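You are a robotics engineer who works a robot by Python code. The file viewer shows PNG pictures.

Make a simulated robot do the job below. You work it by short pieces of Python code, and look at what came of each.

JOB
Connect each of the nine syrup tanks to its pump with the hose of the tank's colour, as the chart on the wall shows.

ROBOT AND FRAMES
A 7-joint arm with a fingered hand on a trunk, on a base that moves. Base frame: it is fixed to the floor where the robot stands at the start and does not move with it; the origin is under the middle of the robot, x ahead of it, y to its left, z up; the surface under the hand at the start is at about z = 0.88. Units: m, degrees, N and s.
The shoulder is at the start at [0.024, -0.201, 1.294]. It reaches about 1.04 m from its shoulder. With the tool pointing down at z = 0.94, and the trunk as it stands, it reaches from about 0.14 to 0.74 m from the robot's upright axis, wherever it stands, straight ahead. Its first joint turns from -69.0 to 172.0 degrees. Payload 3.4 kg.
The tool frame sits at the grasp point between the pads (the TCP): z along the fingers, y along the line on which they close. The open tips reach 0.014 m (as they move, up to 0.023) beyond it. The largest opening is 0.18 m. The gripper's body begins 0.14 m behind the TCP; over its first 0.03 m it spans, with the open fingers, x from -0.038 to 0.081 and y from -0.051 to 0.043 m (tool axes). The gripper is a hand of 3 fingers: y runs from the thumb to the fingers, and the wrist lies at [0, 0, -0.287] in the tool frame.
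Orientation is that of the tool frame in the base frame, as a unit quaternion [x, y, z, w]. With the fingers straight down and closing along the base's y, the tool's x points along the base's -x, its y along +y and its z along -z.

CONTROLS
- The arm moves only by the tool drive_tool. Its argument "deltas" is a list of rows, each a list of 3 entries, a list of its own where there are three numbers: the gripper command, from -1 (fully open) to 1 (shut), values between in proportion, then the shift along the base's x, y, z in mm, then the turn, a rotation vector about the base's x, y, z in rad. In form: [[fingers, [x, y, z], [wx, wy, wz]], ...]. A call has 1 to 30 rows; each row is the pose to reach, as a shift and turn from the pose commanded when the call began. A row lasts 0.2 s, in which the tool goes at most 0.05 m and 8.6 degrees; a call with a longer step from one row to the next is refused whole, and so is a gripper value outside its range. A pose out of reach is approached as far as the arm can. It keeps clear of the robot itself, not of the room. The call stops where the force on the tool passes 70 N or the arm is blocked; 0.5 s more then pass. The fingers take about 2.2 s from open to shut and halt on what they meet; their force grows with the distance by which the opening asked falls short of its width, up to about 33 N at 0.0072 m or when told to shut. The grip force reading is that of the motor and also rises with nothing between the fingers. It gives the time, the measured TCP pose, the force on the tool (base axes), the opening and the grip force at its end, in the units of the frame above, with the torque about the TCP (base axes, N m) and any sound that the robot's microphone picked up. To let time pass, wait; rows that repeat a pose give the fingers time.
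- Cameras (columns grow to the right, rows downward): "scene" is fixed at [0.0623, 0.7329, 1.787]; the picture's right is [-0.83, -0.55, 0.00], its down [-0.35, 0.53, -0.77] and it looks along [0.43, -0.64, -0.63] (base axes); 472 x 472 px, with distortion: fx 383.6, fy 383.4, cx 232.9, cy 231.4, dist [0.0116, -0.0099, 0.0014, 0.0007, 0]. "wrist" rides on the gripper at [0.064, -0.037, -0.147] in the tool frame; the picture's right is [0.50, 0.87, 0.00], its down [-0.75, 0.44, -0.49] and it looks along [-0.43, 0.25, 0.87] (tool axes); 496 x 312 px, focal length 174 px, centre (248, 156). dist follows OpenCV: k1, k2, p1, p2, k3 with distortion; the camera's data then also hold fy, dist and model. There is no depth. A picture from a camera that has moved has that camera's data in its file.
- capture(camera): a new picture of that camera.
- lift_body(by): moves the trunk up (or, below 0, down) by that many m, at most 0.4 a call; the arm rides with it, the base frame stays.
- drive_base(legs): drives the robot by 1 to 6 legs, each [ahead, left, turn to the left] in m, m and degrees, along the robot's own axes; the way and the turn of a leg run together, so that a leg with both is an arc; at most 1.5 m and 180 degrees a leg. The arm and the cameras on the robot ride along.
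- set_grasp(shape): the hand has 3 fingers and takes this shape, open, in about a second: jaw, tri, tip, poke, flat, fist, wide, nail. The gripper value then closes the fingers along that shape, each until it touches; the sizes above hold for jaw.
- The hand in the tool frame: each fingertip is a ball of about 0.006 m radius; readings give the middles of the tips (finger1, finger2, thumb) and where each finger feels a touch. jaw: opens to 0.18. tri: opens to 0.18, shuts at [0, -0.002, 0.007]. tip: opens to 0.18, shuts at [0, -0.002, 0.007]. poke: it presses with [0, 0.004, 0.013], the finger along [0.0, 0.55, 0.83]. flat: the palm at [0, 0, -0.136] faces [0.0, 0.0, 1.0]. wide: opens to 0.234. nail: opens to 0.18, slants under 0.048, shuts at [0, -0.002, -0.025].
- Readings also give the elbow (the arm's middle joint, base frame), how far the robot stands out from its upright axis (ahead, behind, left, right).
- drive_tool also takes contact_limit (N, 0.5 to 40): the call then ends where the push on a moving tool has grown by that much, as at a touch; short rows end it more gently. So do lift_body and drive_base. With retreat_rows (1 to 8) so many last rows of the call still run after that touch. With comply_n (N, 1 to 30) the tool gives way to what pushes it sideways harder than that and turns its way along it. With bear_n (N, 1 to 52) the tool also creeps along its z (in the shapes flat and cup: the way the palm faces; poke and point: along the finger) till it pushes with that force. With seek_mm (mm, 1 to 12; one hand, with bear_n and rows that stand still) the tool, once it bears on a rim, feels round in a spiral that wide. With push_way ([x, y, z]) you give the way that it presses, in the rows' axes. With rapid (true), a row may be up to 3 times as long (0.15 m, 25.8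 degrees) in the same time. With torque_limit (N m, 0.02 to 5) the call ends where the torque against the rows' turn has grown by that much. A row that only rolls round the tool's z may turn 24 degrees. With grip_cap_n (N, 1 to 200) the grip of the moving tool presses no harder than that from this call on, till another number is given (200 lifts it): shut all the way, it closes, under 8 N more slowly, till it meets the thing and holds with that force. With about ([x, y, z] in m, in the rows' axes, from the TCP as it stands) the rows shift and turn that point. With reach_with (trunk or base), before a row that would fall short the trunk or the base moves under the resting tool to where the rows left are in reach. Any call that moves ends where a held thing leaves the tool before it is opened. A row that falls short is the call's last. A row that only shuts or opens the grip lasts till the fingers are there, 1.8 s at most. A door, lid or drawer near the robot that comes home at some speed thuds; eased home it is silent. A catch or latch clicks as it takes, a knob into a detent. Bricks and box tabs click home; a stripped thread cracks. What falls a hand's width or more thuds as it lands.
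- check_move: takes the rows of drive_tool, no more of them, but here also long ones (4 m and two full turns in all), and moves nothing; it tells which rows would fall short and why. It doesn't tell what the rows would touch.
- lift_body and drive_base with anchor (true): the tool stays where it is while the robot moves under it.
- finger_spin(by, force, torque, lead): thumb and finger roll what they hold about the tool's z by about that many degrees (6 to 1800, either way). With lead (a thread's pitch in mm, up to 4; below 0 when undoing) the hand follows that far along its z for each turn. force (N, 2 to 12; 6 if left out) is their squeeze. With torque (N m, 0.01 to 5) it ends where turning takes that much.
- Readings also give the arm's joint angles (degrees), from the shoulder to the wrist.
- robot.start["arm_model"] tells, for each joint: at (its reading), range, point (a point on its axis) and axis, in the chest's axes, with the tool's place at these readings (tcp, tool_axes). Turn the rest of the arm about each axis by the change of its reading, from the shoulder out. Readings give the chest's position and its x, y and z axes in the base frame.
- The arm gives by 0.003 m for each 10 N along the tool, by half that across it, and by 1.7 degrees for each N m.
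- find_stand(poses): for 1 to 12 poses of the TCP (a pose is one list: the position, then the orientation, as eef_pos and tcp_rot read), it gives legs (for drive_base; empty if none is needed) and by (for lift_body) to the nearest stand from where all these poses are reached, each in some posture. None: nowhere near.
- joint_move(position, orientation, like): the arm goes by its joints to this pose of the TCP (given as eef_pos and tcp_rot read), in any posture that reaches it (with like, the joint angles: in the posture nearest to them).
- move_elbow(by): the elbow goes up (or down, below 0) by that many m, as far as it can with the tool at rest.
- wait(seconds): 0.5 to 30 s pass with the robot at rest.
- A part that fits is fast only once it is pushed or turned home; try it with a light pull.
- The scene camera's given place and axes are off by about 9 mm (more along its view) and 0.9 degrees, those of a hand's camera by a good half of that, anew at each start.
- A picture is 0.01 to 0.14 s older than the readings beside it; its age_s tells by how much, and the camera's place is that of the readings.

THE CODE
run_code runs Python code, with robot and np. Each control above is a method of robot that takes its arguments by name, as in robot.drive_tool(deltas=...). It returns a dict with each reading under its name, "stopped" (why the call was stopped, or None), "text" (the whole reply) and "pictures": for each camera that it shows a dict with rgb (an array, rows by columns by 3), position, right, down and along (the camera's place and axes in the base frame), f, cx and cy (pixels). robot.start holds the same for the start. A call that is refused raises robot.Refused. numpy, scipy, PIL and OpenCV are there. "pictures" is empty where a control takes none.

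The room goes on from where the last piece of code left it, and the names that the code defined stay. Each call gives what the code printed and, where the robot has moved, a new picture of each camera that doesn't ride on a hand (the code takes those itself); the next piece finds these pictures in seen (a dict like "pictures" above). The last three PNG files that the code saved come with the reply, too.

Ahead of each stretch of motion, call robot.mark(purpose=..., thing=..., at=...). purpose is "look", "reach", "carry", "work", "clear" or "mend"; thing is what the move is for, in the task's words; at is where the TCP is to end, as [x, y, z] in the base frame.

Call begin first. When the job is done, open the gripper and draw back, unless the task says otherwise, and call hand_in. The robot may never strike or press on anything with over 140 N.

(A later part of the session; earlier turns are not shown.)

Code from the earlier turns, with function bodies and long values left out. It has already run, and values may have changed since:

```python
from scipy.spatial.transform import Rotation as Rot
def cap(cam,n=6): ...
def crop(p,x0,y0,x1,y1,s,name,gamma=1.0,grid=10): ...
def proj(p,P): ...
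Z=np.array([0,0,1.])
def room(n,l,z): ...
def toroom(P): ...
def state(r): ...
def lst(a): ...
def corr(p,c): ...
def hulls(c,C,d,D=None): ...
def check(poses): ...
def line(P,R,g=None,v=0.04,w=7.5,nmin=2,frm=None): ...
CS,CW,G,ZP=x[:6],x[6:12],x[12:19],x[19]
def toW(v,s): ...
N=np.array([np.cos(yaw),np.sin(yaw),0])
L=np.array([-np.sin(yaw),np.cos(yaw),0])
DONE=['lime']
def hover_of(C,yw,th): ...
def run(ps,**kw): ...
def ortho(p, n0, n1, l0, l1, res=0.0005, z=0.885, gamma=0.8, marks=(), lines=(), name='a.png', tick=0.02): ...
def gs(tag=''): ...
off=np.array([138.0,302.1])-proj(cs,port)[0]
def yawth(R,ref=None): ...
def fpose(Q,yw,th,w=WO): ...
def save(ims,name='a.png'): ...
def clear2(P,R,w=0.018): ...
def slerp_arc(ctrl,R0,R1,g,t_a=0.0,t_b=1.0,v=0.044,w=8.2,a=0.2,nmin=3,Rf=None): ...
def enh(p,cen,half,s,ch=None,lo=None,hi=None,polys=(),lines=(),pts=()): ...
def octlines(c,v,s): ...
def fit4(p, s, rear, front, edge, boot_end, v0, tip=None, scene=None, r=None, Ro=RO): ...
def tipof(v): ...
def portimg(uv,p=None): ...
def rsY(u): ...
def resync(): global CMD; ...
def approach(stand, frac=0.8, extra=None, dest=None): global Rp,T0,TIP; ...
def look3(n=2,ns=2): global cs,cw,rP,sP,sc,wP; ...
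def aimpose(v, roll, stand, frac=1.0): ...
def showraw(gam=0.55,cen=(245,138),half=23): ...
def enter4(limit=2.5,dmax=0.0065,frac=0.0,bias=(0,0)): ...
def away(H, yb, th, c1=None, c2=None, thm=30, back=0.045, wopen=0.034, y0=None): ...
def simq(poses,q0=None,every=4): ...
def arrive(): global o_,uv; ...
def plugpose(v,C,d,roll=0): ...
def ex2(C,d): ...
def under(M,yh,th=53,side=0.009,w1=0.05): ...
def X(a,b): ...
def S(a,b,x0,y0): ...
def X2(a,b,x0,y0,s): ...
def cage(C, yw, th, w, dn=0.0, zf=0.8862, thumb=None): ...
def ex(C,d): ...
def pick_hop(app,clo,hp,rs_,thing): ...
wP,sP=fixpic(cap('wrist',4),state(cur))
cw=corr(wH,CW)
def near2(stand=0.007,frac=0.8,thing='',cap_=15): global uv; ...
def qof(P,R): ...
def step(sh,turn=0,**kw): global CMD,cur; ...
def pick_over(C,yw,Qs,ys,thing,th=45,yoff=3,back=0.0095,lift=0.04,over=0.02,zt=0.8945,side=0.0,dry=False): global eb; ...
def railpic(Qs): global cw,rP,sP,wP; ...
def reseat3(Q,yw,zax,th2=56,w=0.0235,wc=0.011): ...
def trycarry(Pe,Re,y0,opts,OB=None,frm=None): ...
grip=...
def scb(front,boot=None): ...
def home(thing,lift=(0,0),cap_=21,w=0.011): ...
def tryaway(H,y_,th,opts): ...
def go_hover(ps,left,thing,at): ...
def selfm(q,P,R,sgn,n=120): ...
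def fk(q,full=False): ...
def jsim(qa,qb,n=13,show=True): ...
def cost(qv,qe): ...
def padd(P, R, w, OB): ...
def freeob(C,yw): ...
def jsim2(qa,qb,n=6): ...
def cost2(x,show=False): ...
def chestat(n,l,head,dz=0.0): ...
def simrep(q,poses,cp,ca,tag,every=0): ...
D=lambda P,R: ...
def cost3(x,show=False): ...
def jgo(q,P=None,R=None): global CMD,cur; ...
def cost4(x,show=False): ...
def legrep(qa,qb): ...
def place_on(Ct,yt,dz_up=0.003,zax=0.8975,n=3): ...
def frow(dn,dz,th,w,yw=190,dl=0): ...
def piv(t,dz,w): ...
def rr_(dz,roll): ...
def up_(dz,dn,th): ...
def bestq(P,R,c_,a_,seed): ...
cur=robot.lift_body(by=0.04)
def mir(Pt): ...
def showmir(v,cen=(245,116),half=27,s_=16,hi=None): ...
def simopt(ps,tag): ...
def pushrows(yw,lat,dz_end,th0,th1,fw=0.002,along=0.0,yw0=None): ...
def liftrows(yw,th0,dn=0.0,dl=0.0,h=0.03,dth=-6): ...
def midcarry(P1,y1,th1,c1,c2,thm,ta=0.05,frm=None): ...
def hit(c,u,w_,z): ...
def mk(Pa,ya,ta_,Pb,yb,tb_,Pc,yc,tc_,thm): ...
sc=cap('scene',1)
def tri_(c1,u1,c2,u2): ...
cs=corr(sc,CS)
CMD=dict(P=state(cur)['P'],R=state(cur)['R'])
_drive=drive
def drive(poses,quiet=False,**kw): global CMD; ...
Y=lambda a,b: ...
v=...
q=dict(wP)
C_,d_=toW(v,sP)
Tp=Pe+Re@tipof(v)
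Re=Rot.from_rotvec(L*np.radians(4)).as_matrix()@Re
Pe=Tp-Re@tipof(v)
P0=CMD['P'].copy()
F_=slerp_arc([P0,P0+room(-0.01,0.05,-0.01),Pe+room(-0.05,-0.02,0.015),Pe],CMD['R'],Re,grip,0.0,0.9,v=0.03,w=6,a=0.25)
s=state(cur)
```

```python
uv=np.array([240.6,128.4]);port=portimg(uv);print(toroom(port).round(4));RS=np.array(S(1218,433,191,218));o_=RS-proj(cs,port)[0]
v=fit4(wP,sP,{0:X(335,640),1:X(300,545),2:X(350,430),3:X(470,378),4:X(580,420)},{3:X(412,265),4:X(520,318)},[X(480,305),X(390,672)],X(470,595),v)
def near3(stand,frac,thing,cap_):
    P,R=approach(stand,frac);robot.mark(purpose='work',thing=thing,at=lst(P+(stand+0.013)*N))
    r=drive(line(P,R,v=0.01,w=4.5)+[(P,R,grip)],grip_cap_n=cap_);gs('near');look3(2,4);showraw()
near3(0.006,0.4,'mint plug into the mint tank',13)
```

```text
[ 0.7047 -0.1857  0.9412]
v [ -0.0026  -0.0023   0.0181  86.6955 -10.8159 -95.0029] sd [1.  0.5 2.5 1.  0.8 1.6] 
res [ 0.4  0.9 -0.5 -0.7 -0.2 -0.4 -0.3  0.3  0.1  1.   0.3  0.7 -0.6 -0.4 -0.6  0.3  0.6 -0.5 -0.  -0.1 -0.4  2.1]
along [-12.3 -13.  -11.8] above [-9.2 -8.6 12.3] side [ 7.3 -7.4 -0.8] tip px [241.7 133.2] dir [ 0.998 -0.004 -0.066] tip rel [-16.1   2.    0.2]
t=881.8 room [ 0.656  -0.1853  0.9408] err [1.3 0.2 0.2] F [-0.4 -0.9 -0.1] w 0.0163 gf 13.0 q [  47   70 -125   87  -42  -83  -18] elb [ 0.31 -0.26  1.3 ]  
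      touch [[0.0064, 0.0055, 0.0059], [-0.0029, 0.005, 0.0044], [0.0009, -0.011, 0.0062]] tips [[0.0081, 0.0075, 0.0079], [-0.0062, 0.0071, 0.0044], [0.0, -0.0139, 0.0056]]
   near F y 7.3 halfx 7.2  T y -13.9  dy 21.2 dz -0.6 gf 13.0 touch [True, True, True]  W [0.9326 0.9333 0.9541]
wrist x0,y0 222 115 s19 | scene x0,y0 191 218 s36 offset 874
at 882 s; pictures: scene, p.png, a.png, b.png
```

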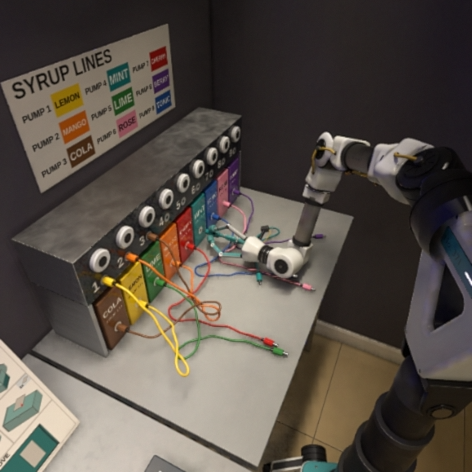

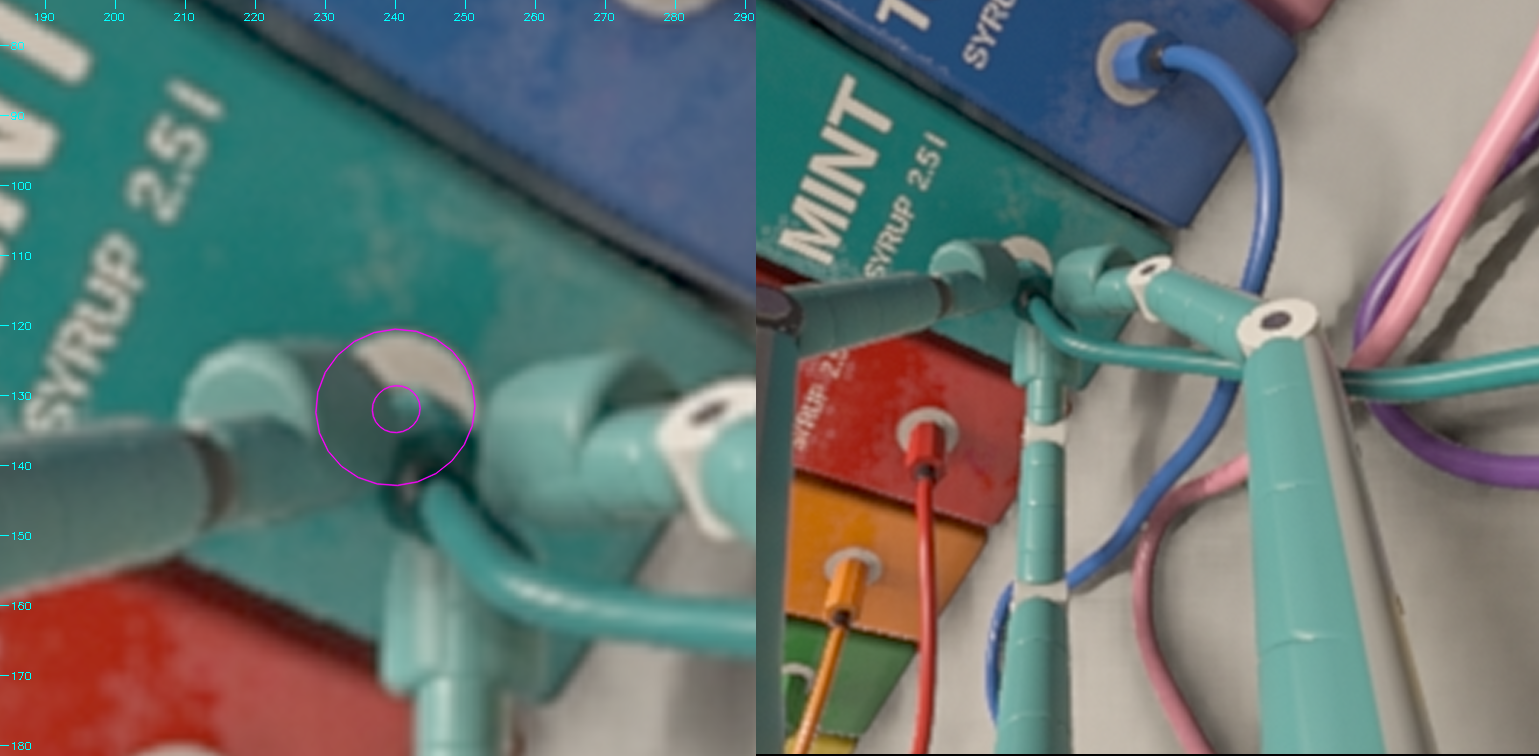

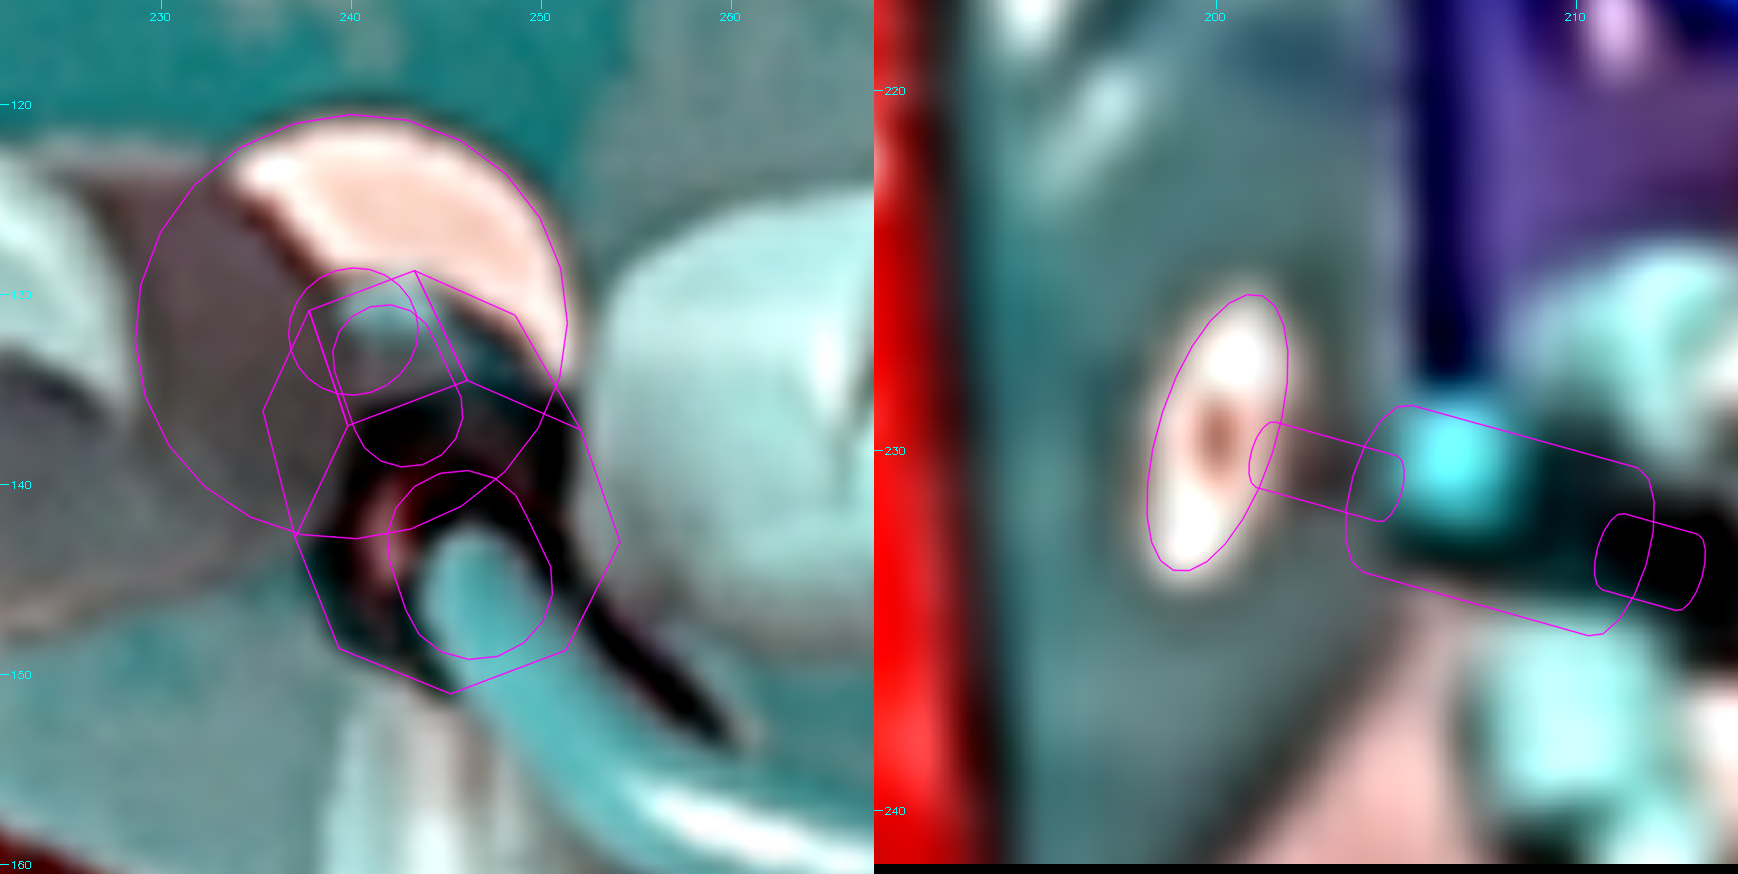

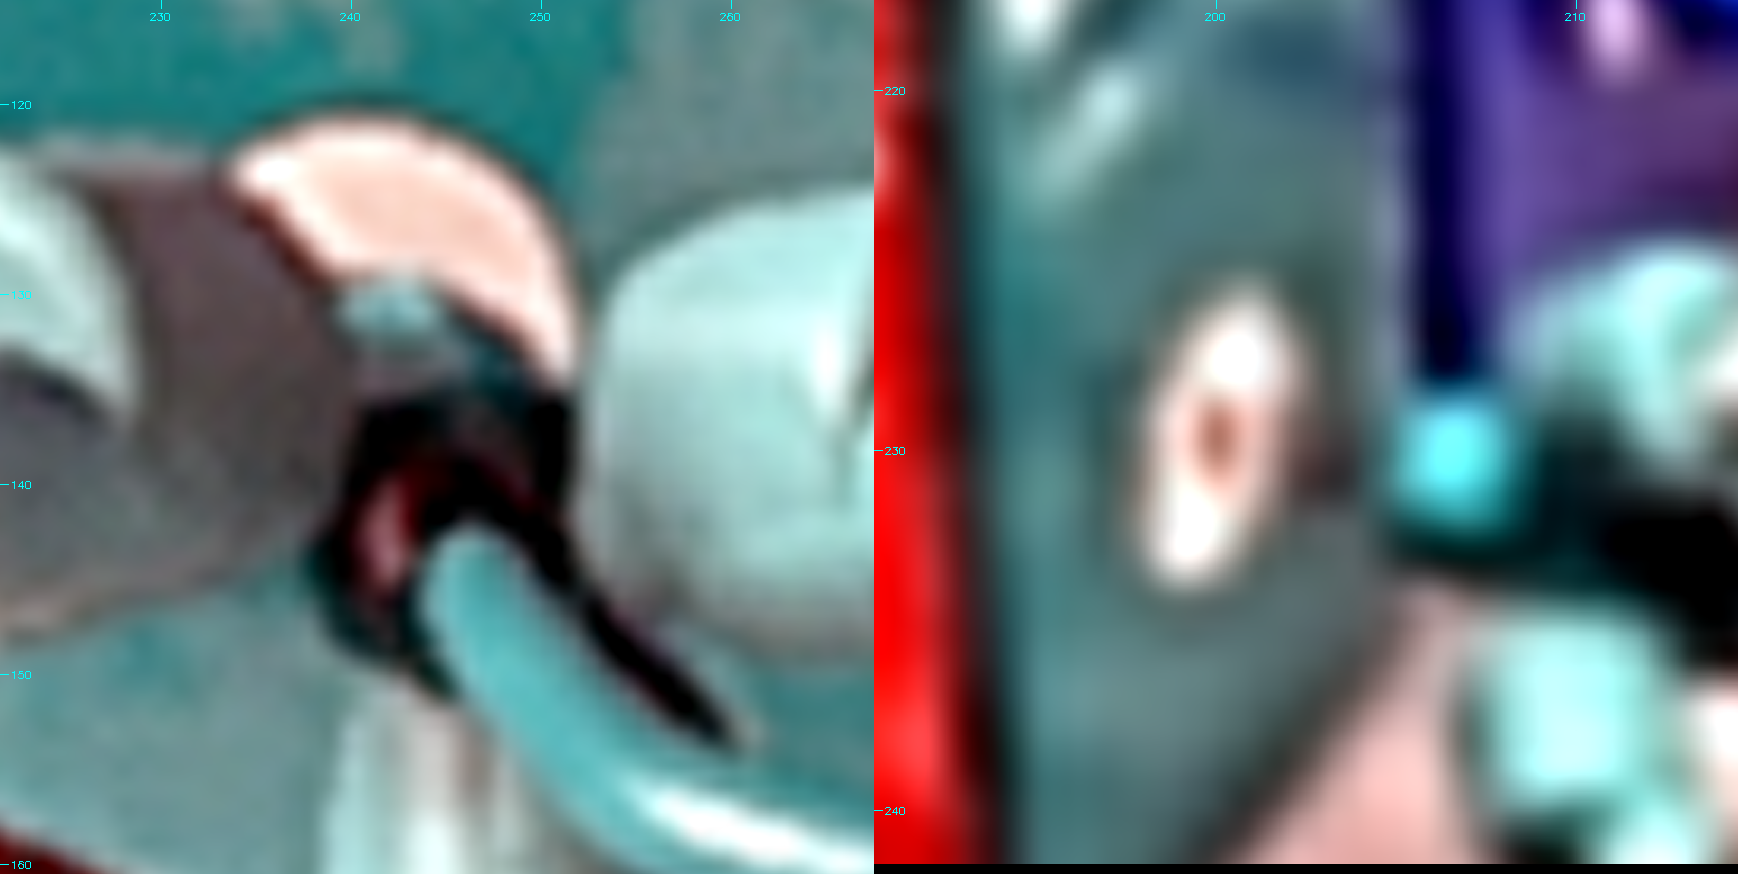

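```python
port=portimg(np.array([240.4,132.1]));o_=RS-proj(cs,port)[0];print(toroom(port).round(4))
v=fit4(wP,sP,{0:X(335,642),1:X(302,548),2:X(352,432),3:X(470,385),4:X(582,425)},{3:X(412,272),4:X(520,325)},[X(480,308),X(390,675)],X(470,598),v,scene=scb(S(1405,492,191,218),S(1672,565,191,218)))
robot.mark(purpose='work',thing='mint plug into the mint tank',at=lst(CMD['P']+0.022*N))
dep=enter4(frac=0.3);look3(1,2)
```

```text
[ 0.7047 -0.1857  0.9408]
v [ -0.0022  -0.0024   0.0164  86.8378 -11.3524 -94.6818] sd [0.4 0.3 1.1 1.  0.8 1.6] 
res [ 0.4  1.2 -0.7 -0.7 -0.3 -0.4 -0.  -0.2  0.2  0.9  0.4  0.5 -0.5 -0.5 -0.3  0.   0.8 -0.4 -0.2 -0.2 -0.3 -0.3 -0.2 -0.3 -0.5  2.1]
along [-10.7 -11.2 -10.2] above [-9.5 -8.9 12. ] side [ 7.2 -7.5 -1. ] tip px [241.7 133.6] dir [ 0.999  0.007 -0.043] tip rel [-6.6 -0.2 -0.7]
t=883.4 room [ 0.6672 -0.1858  0.9397] err [-0.5 -0.7 -1.1] F [-1.5 -0.3 -0.5] w 0.0163 gf 12.9 q [  45   70 -120   85  -44  -82  -19] elb [ 0.3  -0.27  1.29]  
      touch [[0.0067, 0.0043, 0.0061], [-0.0027, 0.005, 0.006], [0.0004, -0.01, 0.0054]] tips [[0.0081, 0.0075, 0.0079], [-0.0054, 0.0077, 0.005], [-0.0004, -0.0133, 0.0064]]
in [ 5.  -0.8 -0.8]
   entered F y 7.6 halfx 6.8  T y -13.3  dy 20.9 dz -0.0 gf 12.9 touch [True, True, True]  W [0.9316 0.9316 0.9524]
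at 883 s; pictures: scene, p.png, a.png
```

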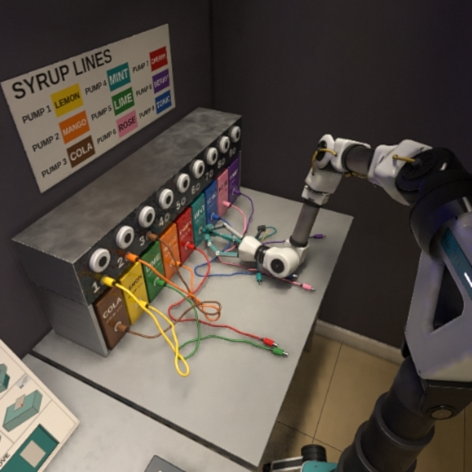

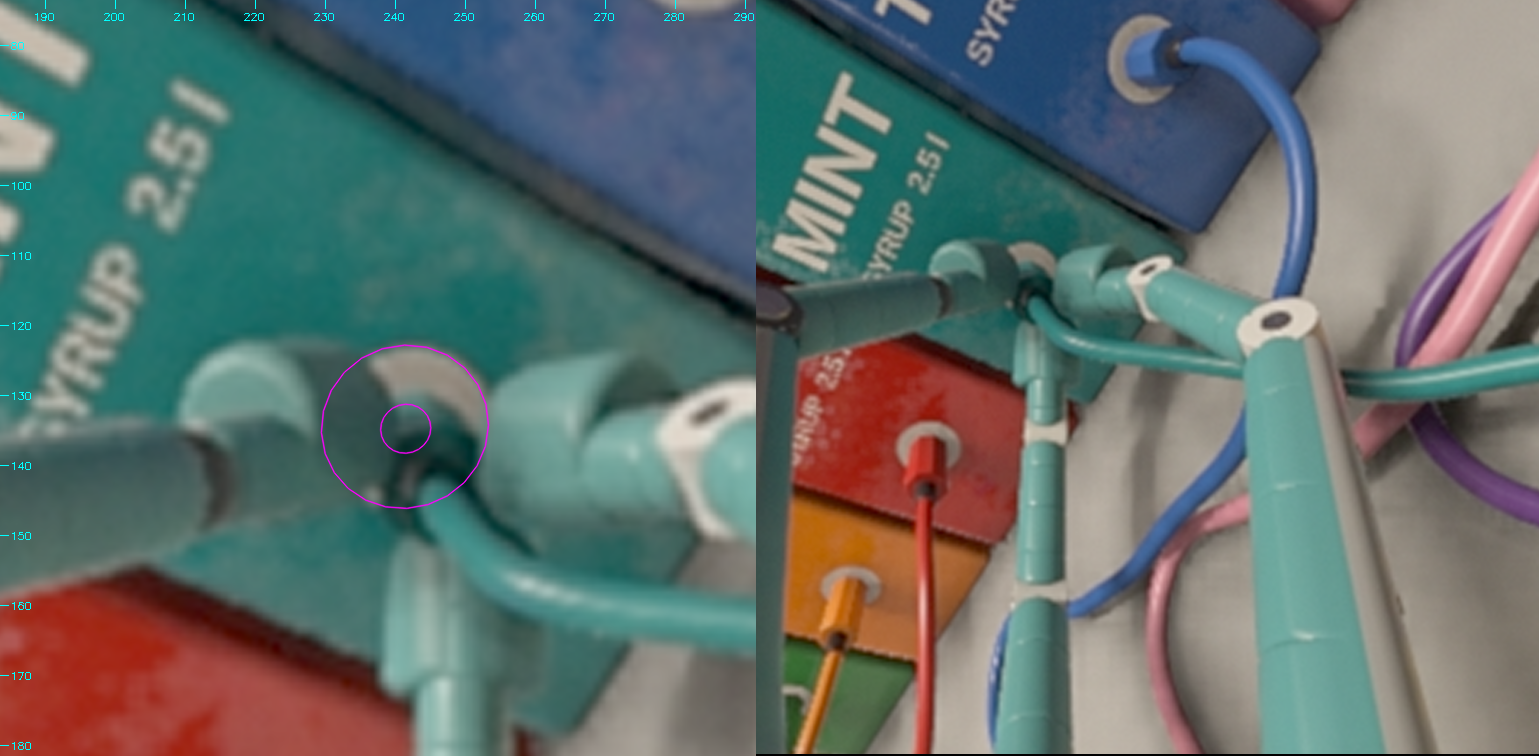

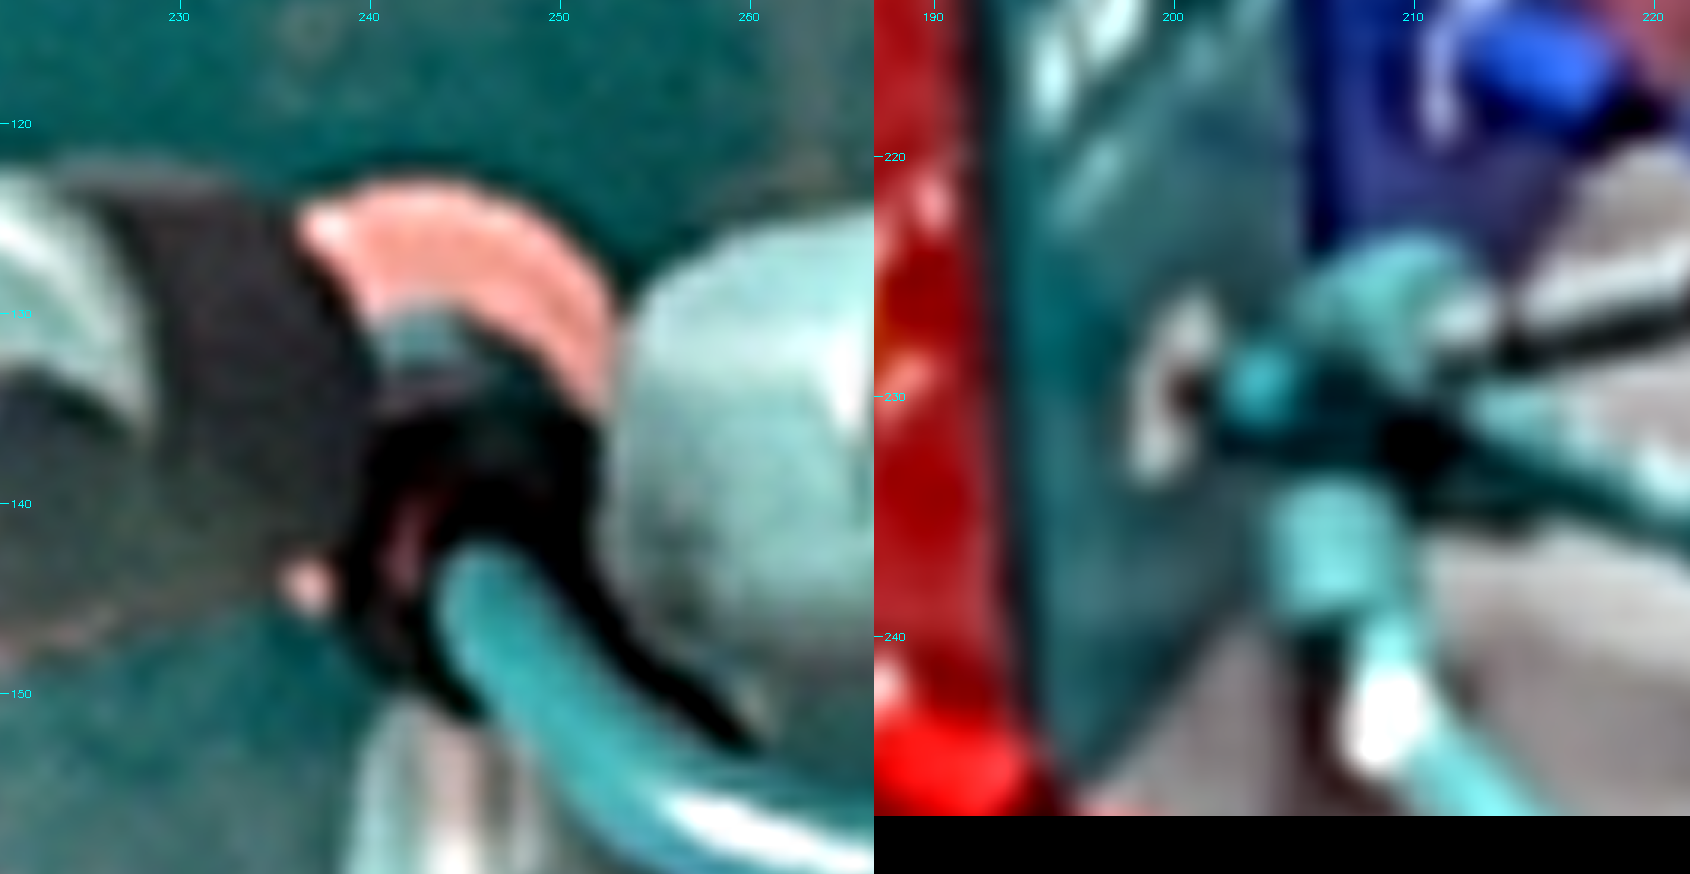

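```python
sn=home('mint plug in the mint tank',cap_=19,w=0.003);print(sn)
```

```text
clear [[0.0206, 0.1623], [0.0183, 0.1613], [0.0153, 0.16], [0.0123, 0.1587], [0.0093, 0.1575]]
t=885.4 room [ 0.6802 -0.1845  0.9415] err [-7.5  0.6  0.7] F [-18.    2.5  -1.9] w 0.0178 gf 18.9 q [  45   69 -120   83  -43  -79  -19] elb [ 0.31 -0.26  1.29]  HEARD snap
      touch [[0.0065, 0.0062, 0.0068], [-0.0018, 0.0066, 0.005], [0.0006, -0.0093, 0.0065]] tips [[0.008, 0.0081, 0.0062], [-0.0042, 0.0093, 0.0045], [0.0003, -0.0123, 0.0045]]
fingers went [13.   1.2  1.8] snap
   pressed F y 8.7 halfx 6.1  T y -12.3  dy 21.0 dz -0.8 gf 18.9 touch [True, True, True]  W [0.9329 0.9318 0.9534]
pull: F [ 3.1  2.4 -2.6] went back mm 2.4 None None
   pulled F y 8.1 halfx 6.1  T y -12.3  dy 20.4 dz -0.9 gf 19.2 touch [True, True, True]  W [0.9328 0.933  0.9533]
True
at 886 s; pictures: scene, p.png, a.png
```

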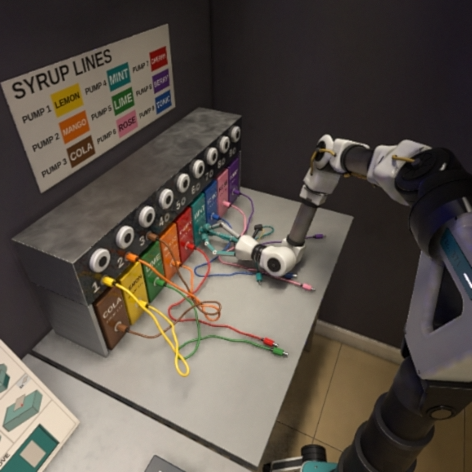

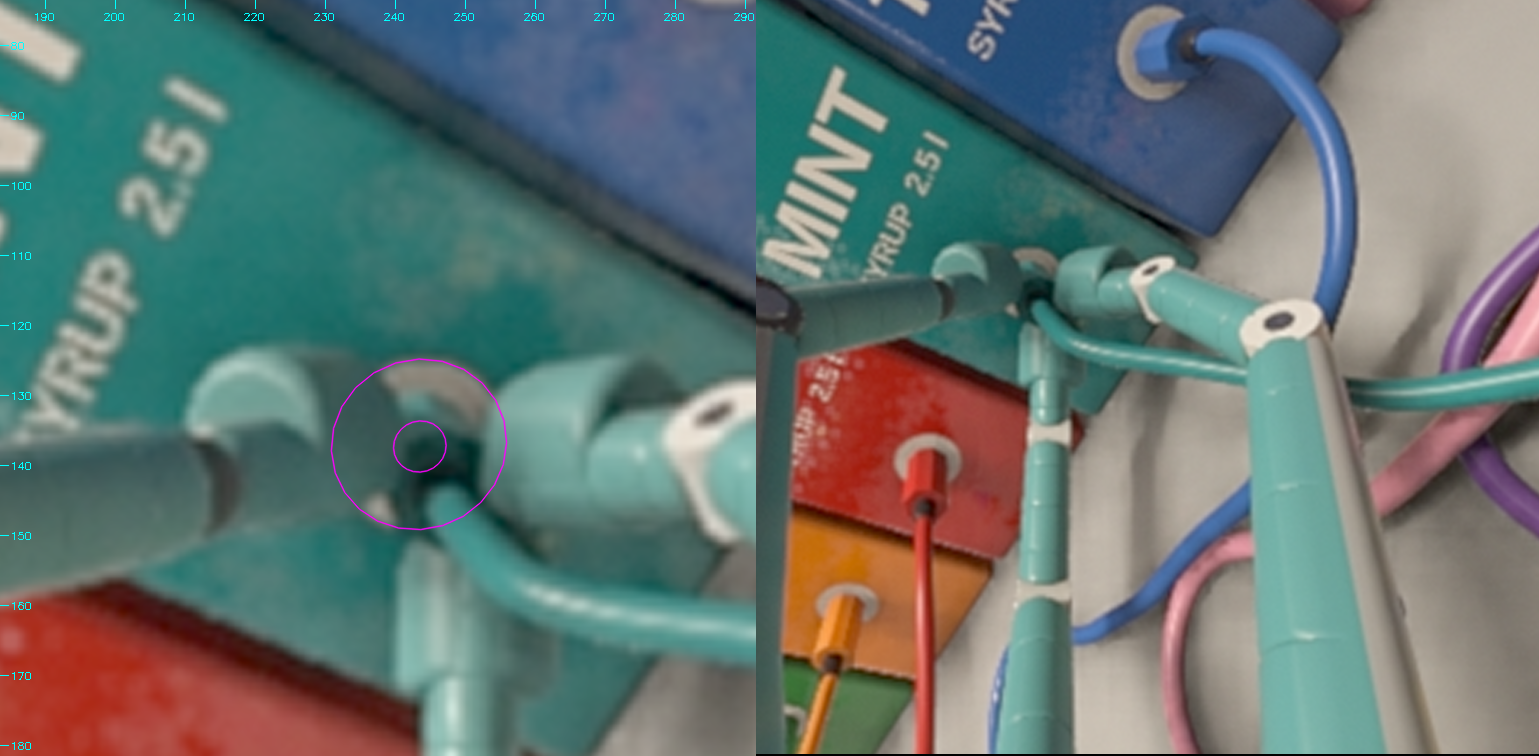

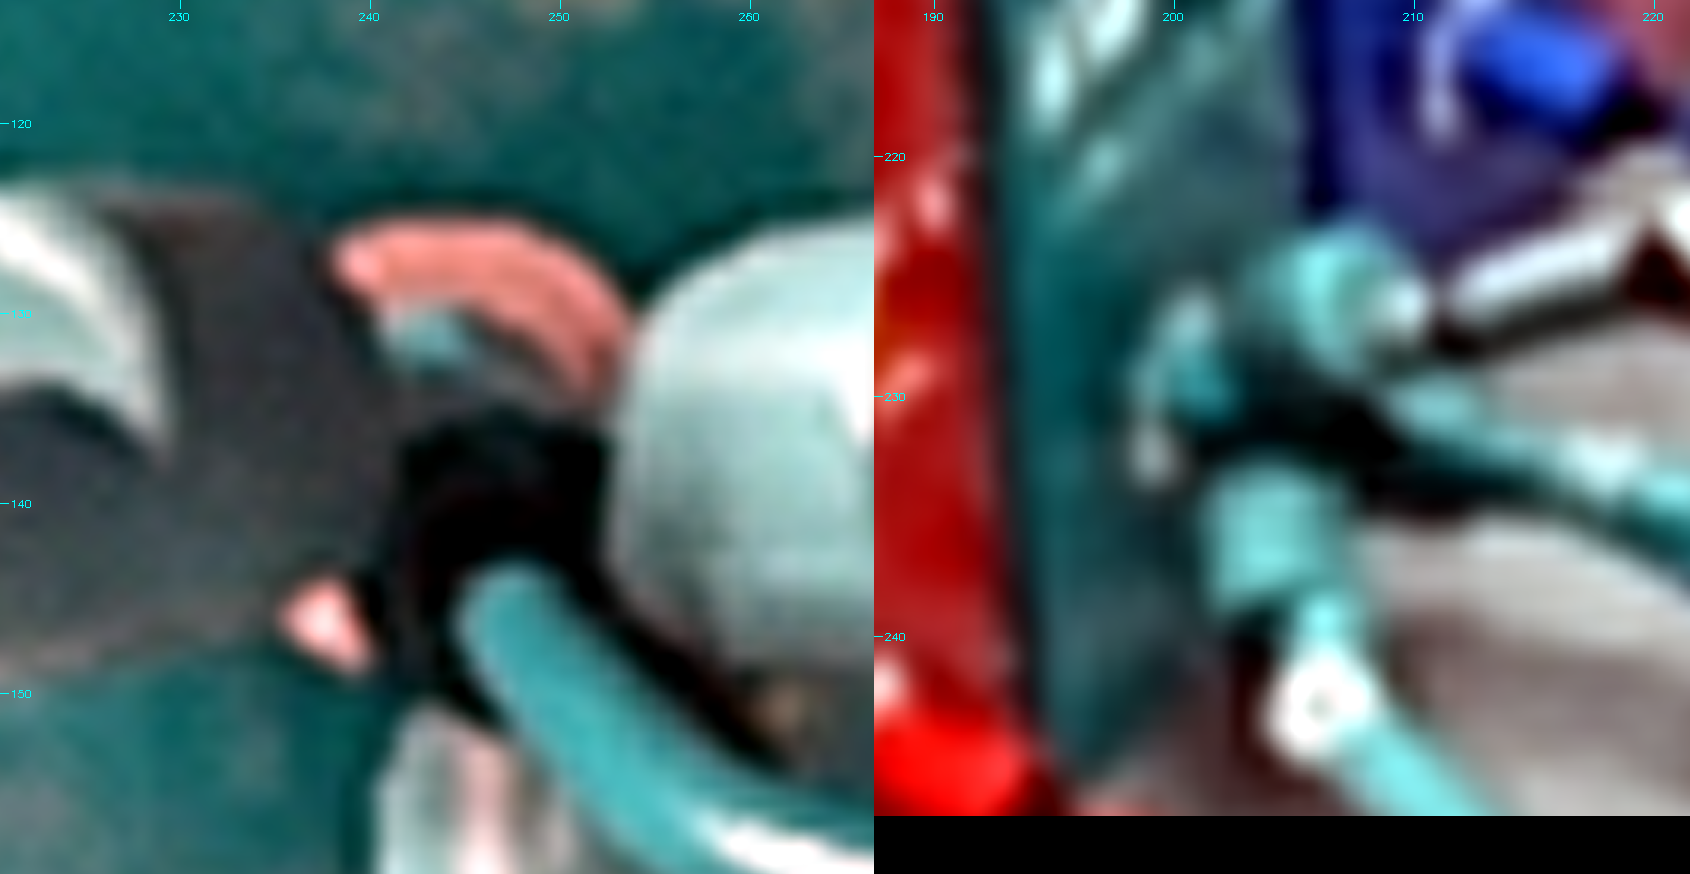

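```python
P=CMD['P'].copy();n0=state(cur)['P']@N
robot.mark(purpose='work',thing='light pull on mint plug in the mint tank',at=lst(P-0.002*N))
r=drive([(P-0.0022*N,CMD['R'],grip)]*3);print('pull',toroom(np.array(r['ft_force'])).round(1),round((n0-state(r)['P']@N)*1e3,1))
DONE.append('mint') if isinstance(DONE,list) else DONE.add('mint')
sc=cap('scene',4);cs=corr(sc,CS)
save([ortho(sc,0.26,0.72,-0.45,0.15,res=0.0006,z=0.888,name=None),enh(sc,(259,275),16,24)])
```

```text
t=886.9 room [ 0.6766 -0.1837  0.9406] err [ 5.1  1.4 -0.2] F [ 9.2  1.1 -2.8] w 0.0166 gf 18.8 q [  45   69 -119   84  -44  -81  -19] elb [ 0.31 -0.27  1.29]  
      touch [[0.0063, 0.0059, 0.0052], [-0.0016, 0.0061, 0.0052], [-0.0004, -0.0094, 0.0062]] tips [[0.008, 0.0081, 0.0062], [-0.0051, 0.0091, 0.005], [0.0002, -0.0126, 0.0054]]
pull [ 9.2  1.1 -2.8] 1.2
at 887 s; pictures: scene, a.png
```

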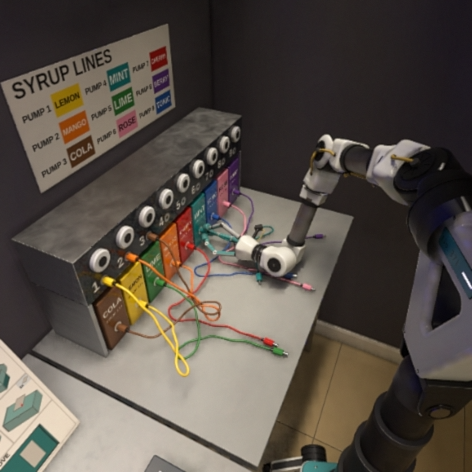

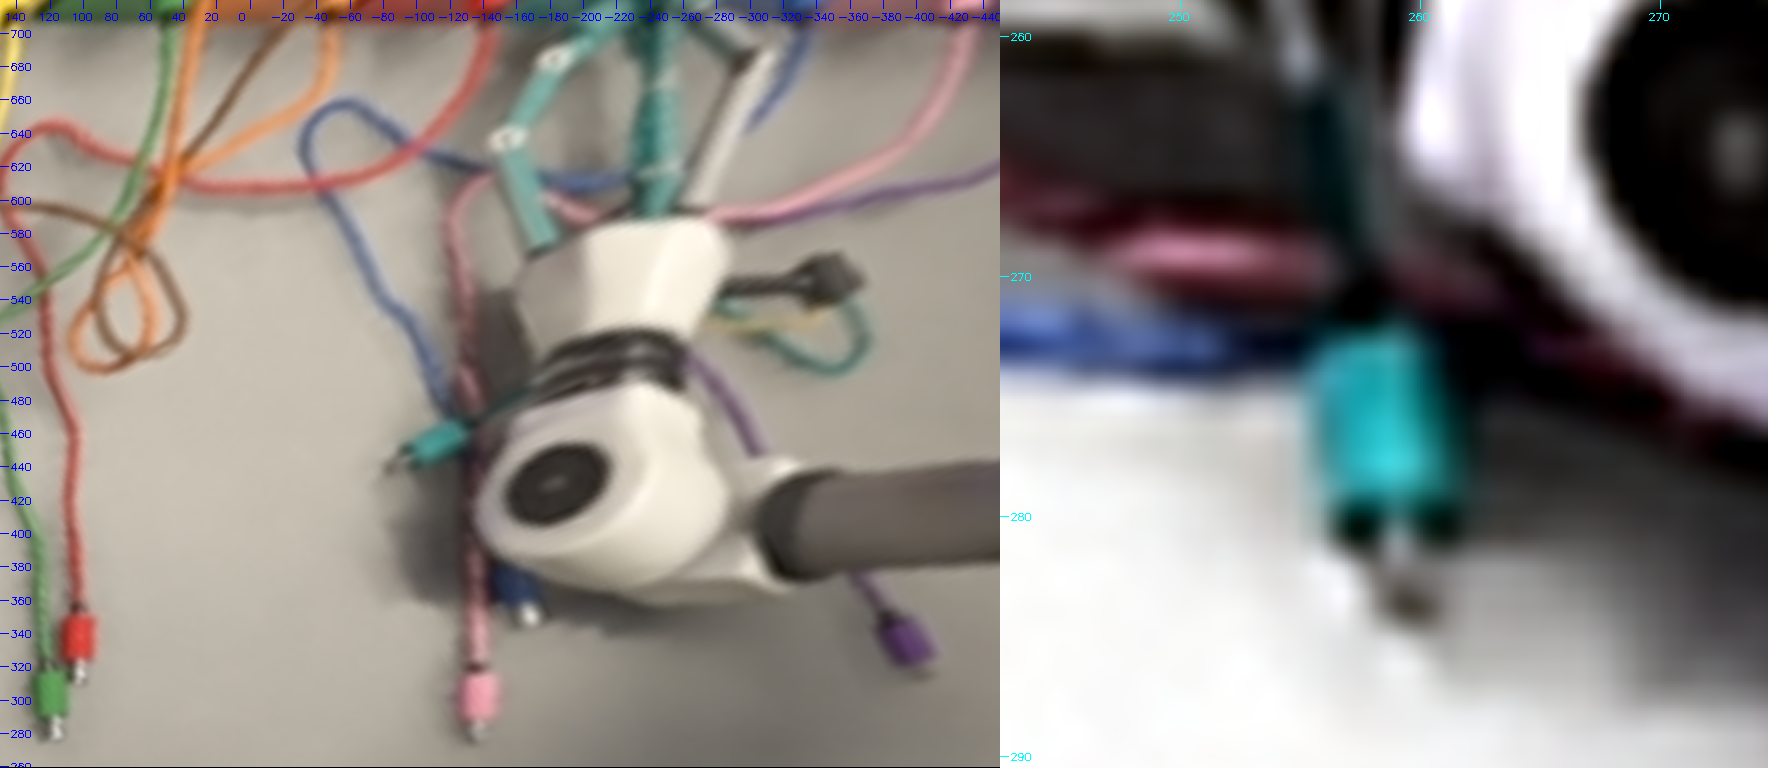

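```python
Cm=room(0.45,-0.106,0.895);H,RH=hover_of(Cm,125,42);H=H+0.015*Z
for c1,c2,thm in[((-0.07,0.0,0.09),(0.03,-0.06,0.10),15),((-0.06,-0.02,0.12),(0.05,-0.05,0.08),22)]:
    ps=away(H,125,42,c1=room(*c1),c2=room(*c2),thm=thm);simopt(ps,(c1,c2,thm));print(check(ps[:30]).split('\nfing')[0][:150],'|',check(ps[::-1][::2][::-1]).split('\nfing')[0][:150])
```

```text
((-0.07, 0.0, 0.09), (0.03, -0.06, 0.1), 15) 51 [ 42.  89. -73.  89. 135. -70.  65.] marg 16 err 0.000 elbz 1.28  [0.031 0.058 0.035]
every row is in reach | every row is in reach
((-0.06, -0.02, 0.12), (0.05, -0.05, 0.08), 22) 48 [ 49.  89. -80.  89. 134. -71.  65.] marg 11 err 0.000 elbz 1.28  [0.031 0.035 0.04 ]
every row is in reach | every row is in reach
at 887 s; pictures: scene
```

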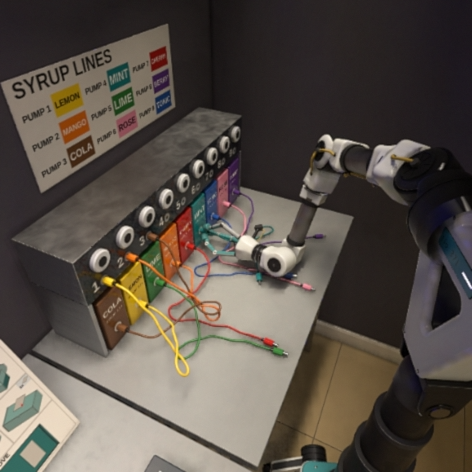

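```python
s=state(cur)
for c1,c2,thm in[((-0.07,0.0,0.08),(0.03,-0.04,0.08),35),((-0.07,0.0,0.08),(0.03,-0.04,0.08),55),((-0.07,0.0,0.08),(0.03,-0.04,0.08),70)]:
    ps=away(H,485,42,c1=room(*c1),c2=room(*c2),thm=thm);q=simrep(s['q'],ps,s['cp'],s['ca'],'thm %d rows %d'%(thm,len(ps)),4)
    P,R=fpose(room(0.31,-0.135,0.896),550,62);simrep(q,line(P,R,0,frm=dict(P=ps[-1][0],R=ps[-1][1])),s['cp'],s['ca'],'   on to pink')
    print(check(ps).split('\nfing')[0][:150], check(ps[::-1][::2][::-1]+[(P,R,grip)]).split('\nfing')[0][:150])
```

```text
thm 35 rows 31 end [ -66.  131.  -15.   76. -158.  -66.   19.] elb [ 0.41 -0.17  1.49] minmarg 0 maxerr 0.017 minelbz 1.28 maxstep 23
[[  39.   69. -112.   83.  -45.  -78.  -20.]
 [  27.   72.  -97.   86.  -49.  -78.  -23.]
 [  24.   91.  -92.  100.  -60.  -53.  -21.]
 [  19.  106.  -72.  100. -114.  -15.   27.]
 [ -29.  124.  -40.   98. -131.  -31.   46.]
 [ -42.  133.  -37.   95. -136.  -43.   38.]
 [ -51.  134.  -32.   90. -143.  -51.   27.]
 [ -65.  133.  -20.   79. -152.  -64.   18.]]
   on to pink end [ -66.  147.  -13.   79. -164.  -76.  -16.] elb [ 0.45 -0.07  1.52] minmarg 0 maxerr 0.269 minelbz 1.48 maxstep 5
Traceback (most recent call last):
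  File "code491", line 5, in <module>
    print(check(ps).split('\nfing')[0][:150], check(ps[::-1][::2][::-1]+[(P,R,grip)]).split('\nfing')[0][:150])
          ~~~~~^^^^
  File "code22", line 16, in check
    def check(poses): return robot.check_move(deltas=rows_of(poses,CMD))['text']
                             ~~~~~~~~~~~~~~~~^^^^^^^^^^^^^^^^^^^^^^^^^^^
Refused: the rows must be a list of 1 to 30 entries
at 887 s; pictures: none, as the robot has not moved
```

```python
ps=away(H,125,42,c1=room(-0.07,-0.01,0.10),c2=room(0.04,-0.05,0.08),thm=24);print(len(ps));t=check(ps[::-1][::2][::-1]).split('\nfing')[0];print(t)
if 'every' in t:
    r=go_hover(ps,'mint plug in the mint tank','free mint plug',H)
wH=cap('wrist',4);sc=cap('scene',4);cs=corr(sc,CS);cw=corr(wH,CW)
save([crop(wH,150,40,420,280,3.6,None,0.7,grid=20),enh(sc,(259,270),36,12)])
```

```text
47
every row is in reach
t=888.1 room [ 0.6719 -0.1855  0.9422] err [-1.8 -1.   1.2] F [ 0.5 -0.4  0.5] w 0.0376 gf 0.1 q [  44   69 -119   85  -44  -81  -19] elb [ 0.31 -0.26  1.29]  
t=894.6 room [ 0.5126 -0.1634  1.008 ] err [ 0.1 -0.6 -0.1] F [-1.2  0.2 -0.4] w 0.064 gf 0.0 q [ 64  81 -80 104  91 -95  26] elb [ 0.3  -0.29  1.38]  
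t=898.1 room [ 0.4584 -0.1248  0.9559] err [-0.5 -0.8  1.4] F [0.  0.8 0.7] w 0.0666 gf 0.0 q [ 51  90 -82  90 135 -70  66] elb [ 0.25 -0.33  1.4 ]
at 898 s; pictures: scene, a.png
```

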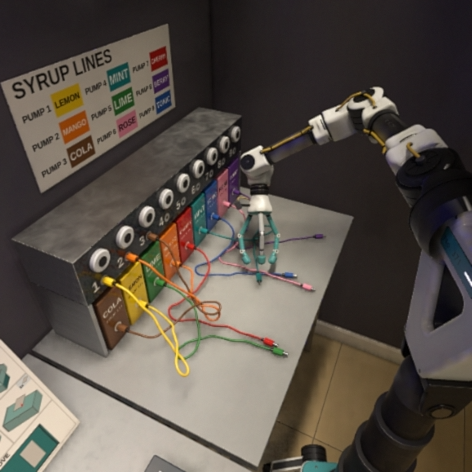

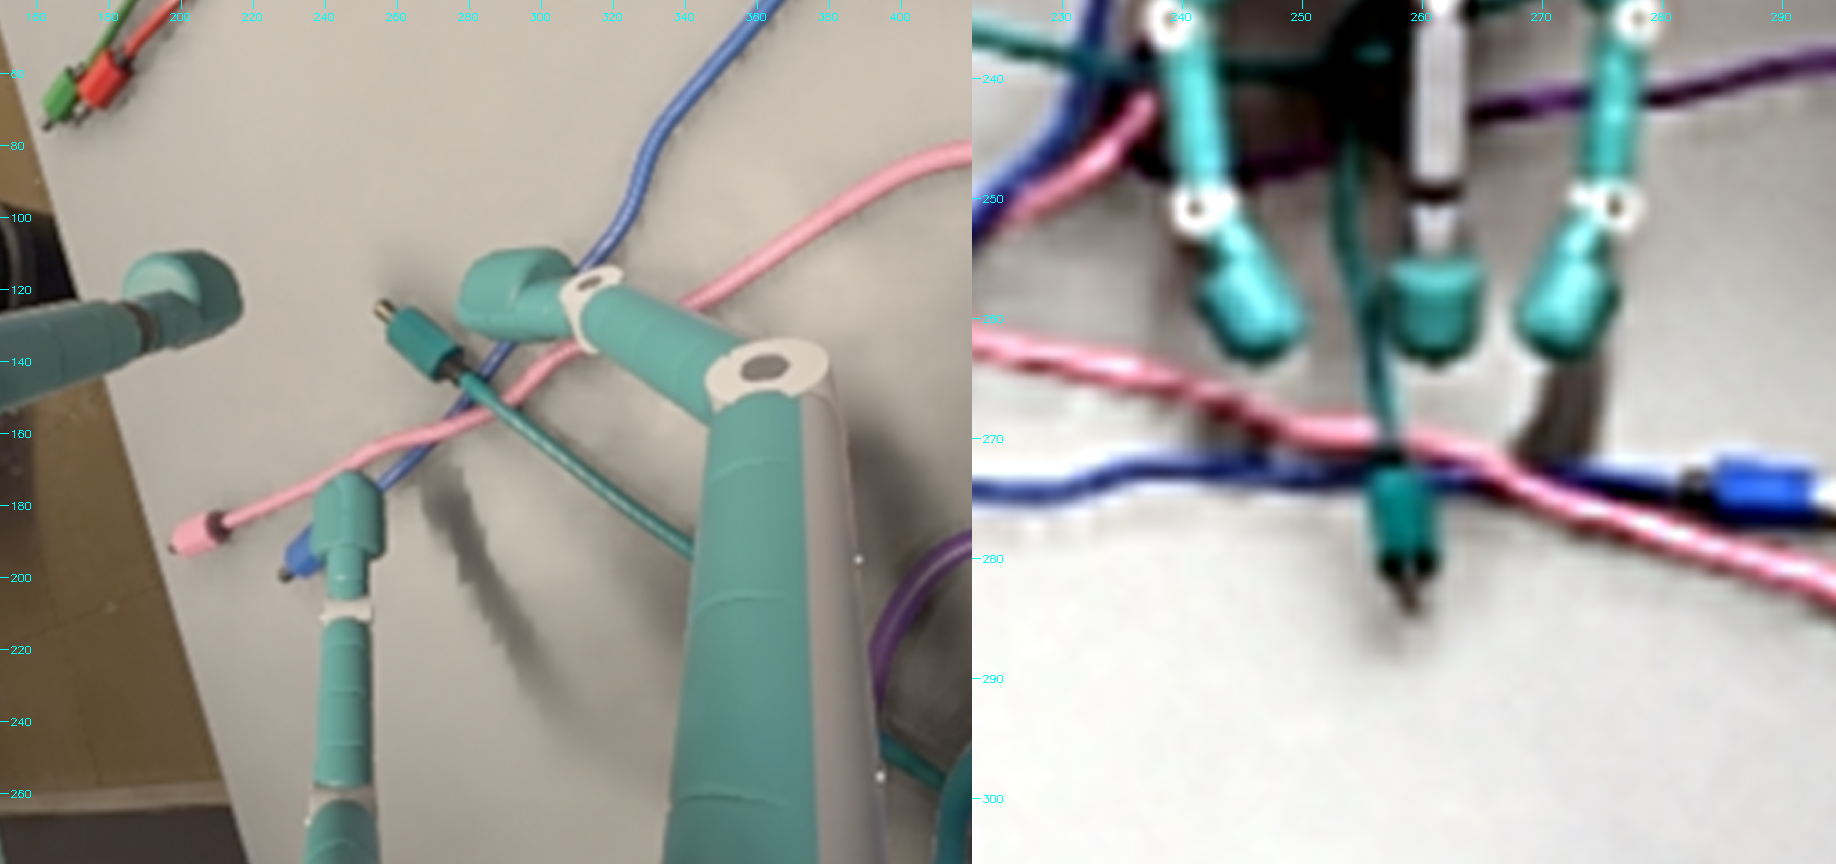

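```python
q=dict(wH);q['rgb']=255*(wH['rgb']/255)**0.7
save([enh(q,(268,135),20,22),enh(sc,(258,277),11,40)]);print(off,toroom(cw['position']))
```

```text
[ 0.1736 -0.0627] [ 0.5494 -0.1623  1.0919]
at 898 s; pictures: a.png
```

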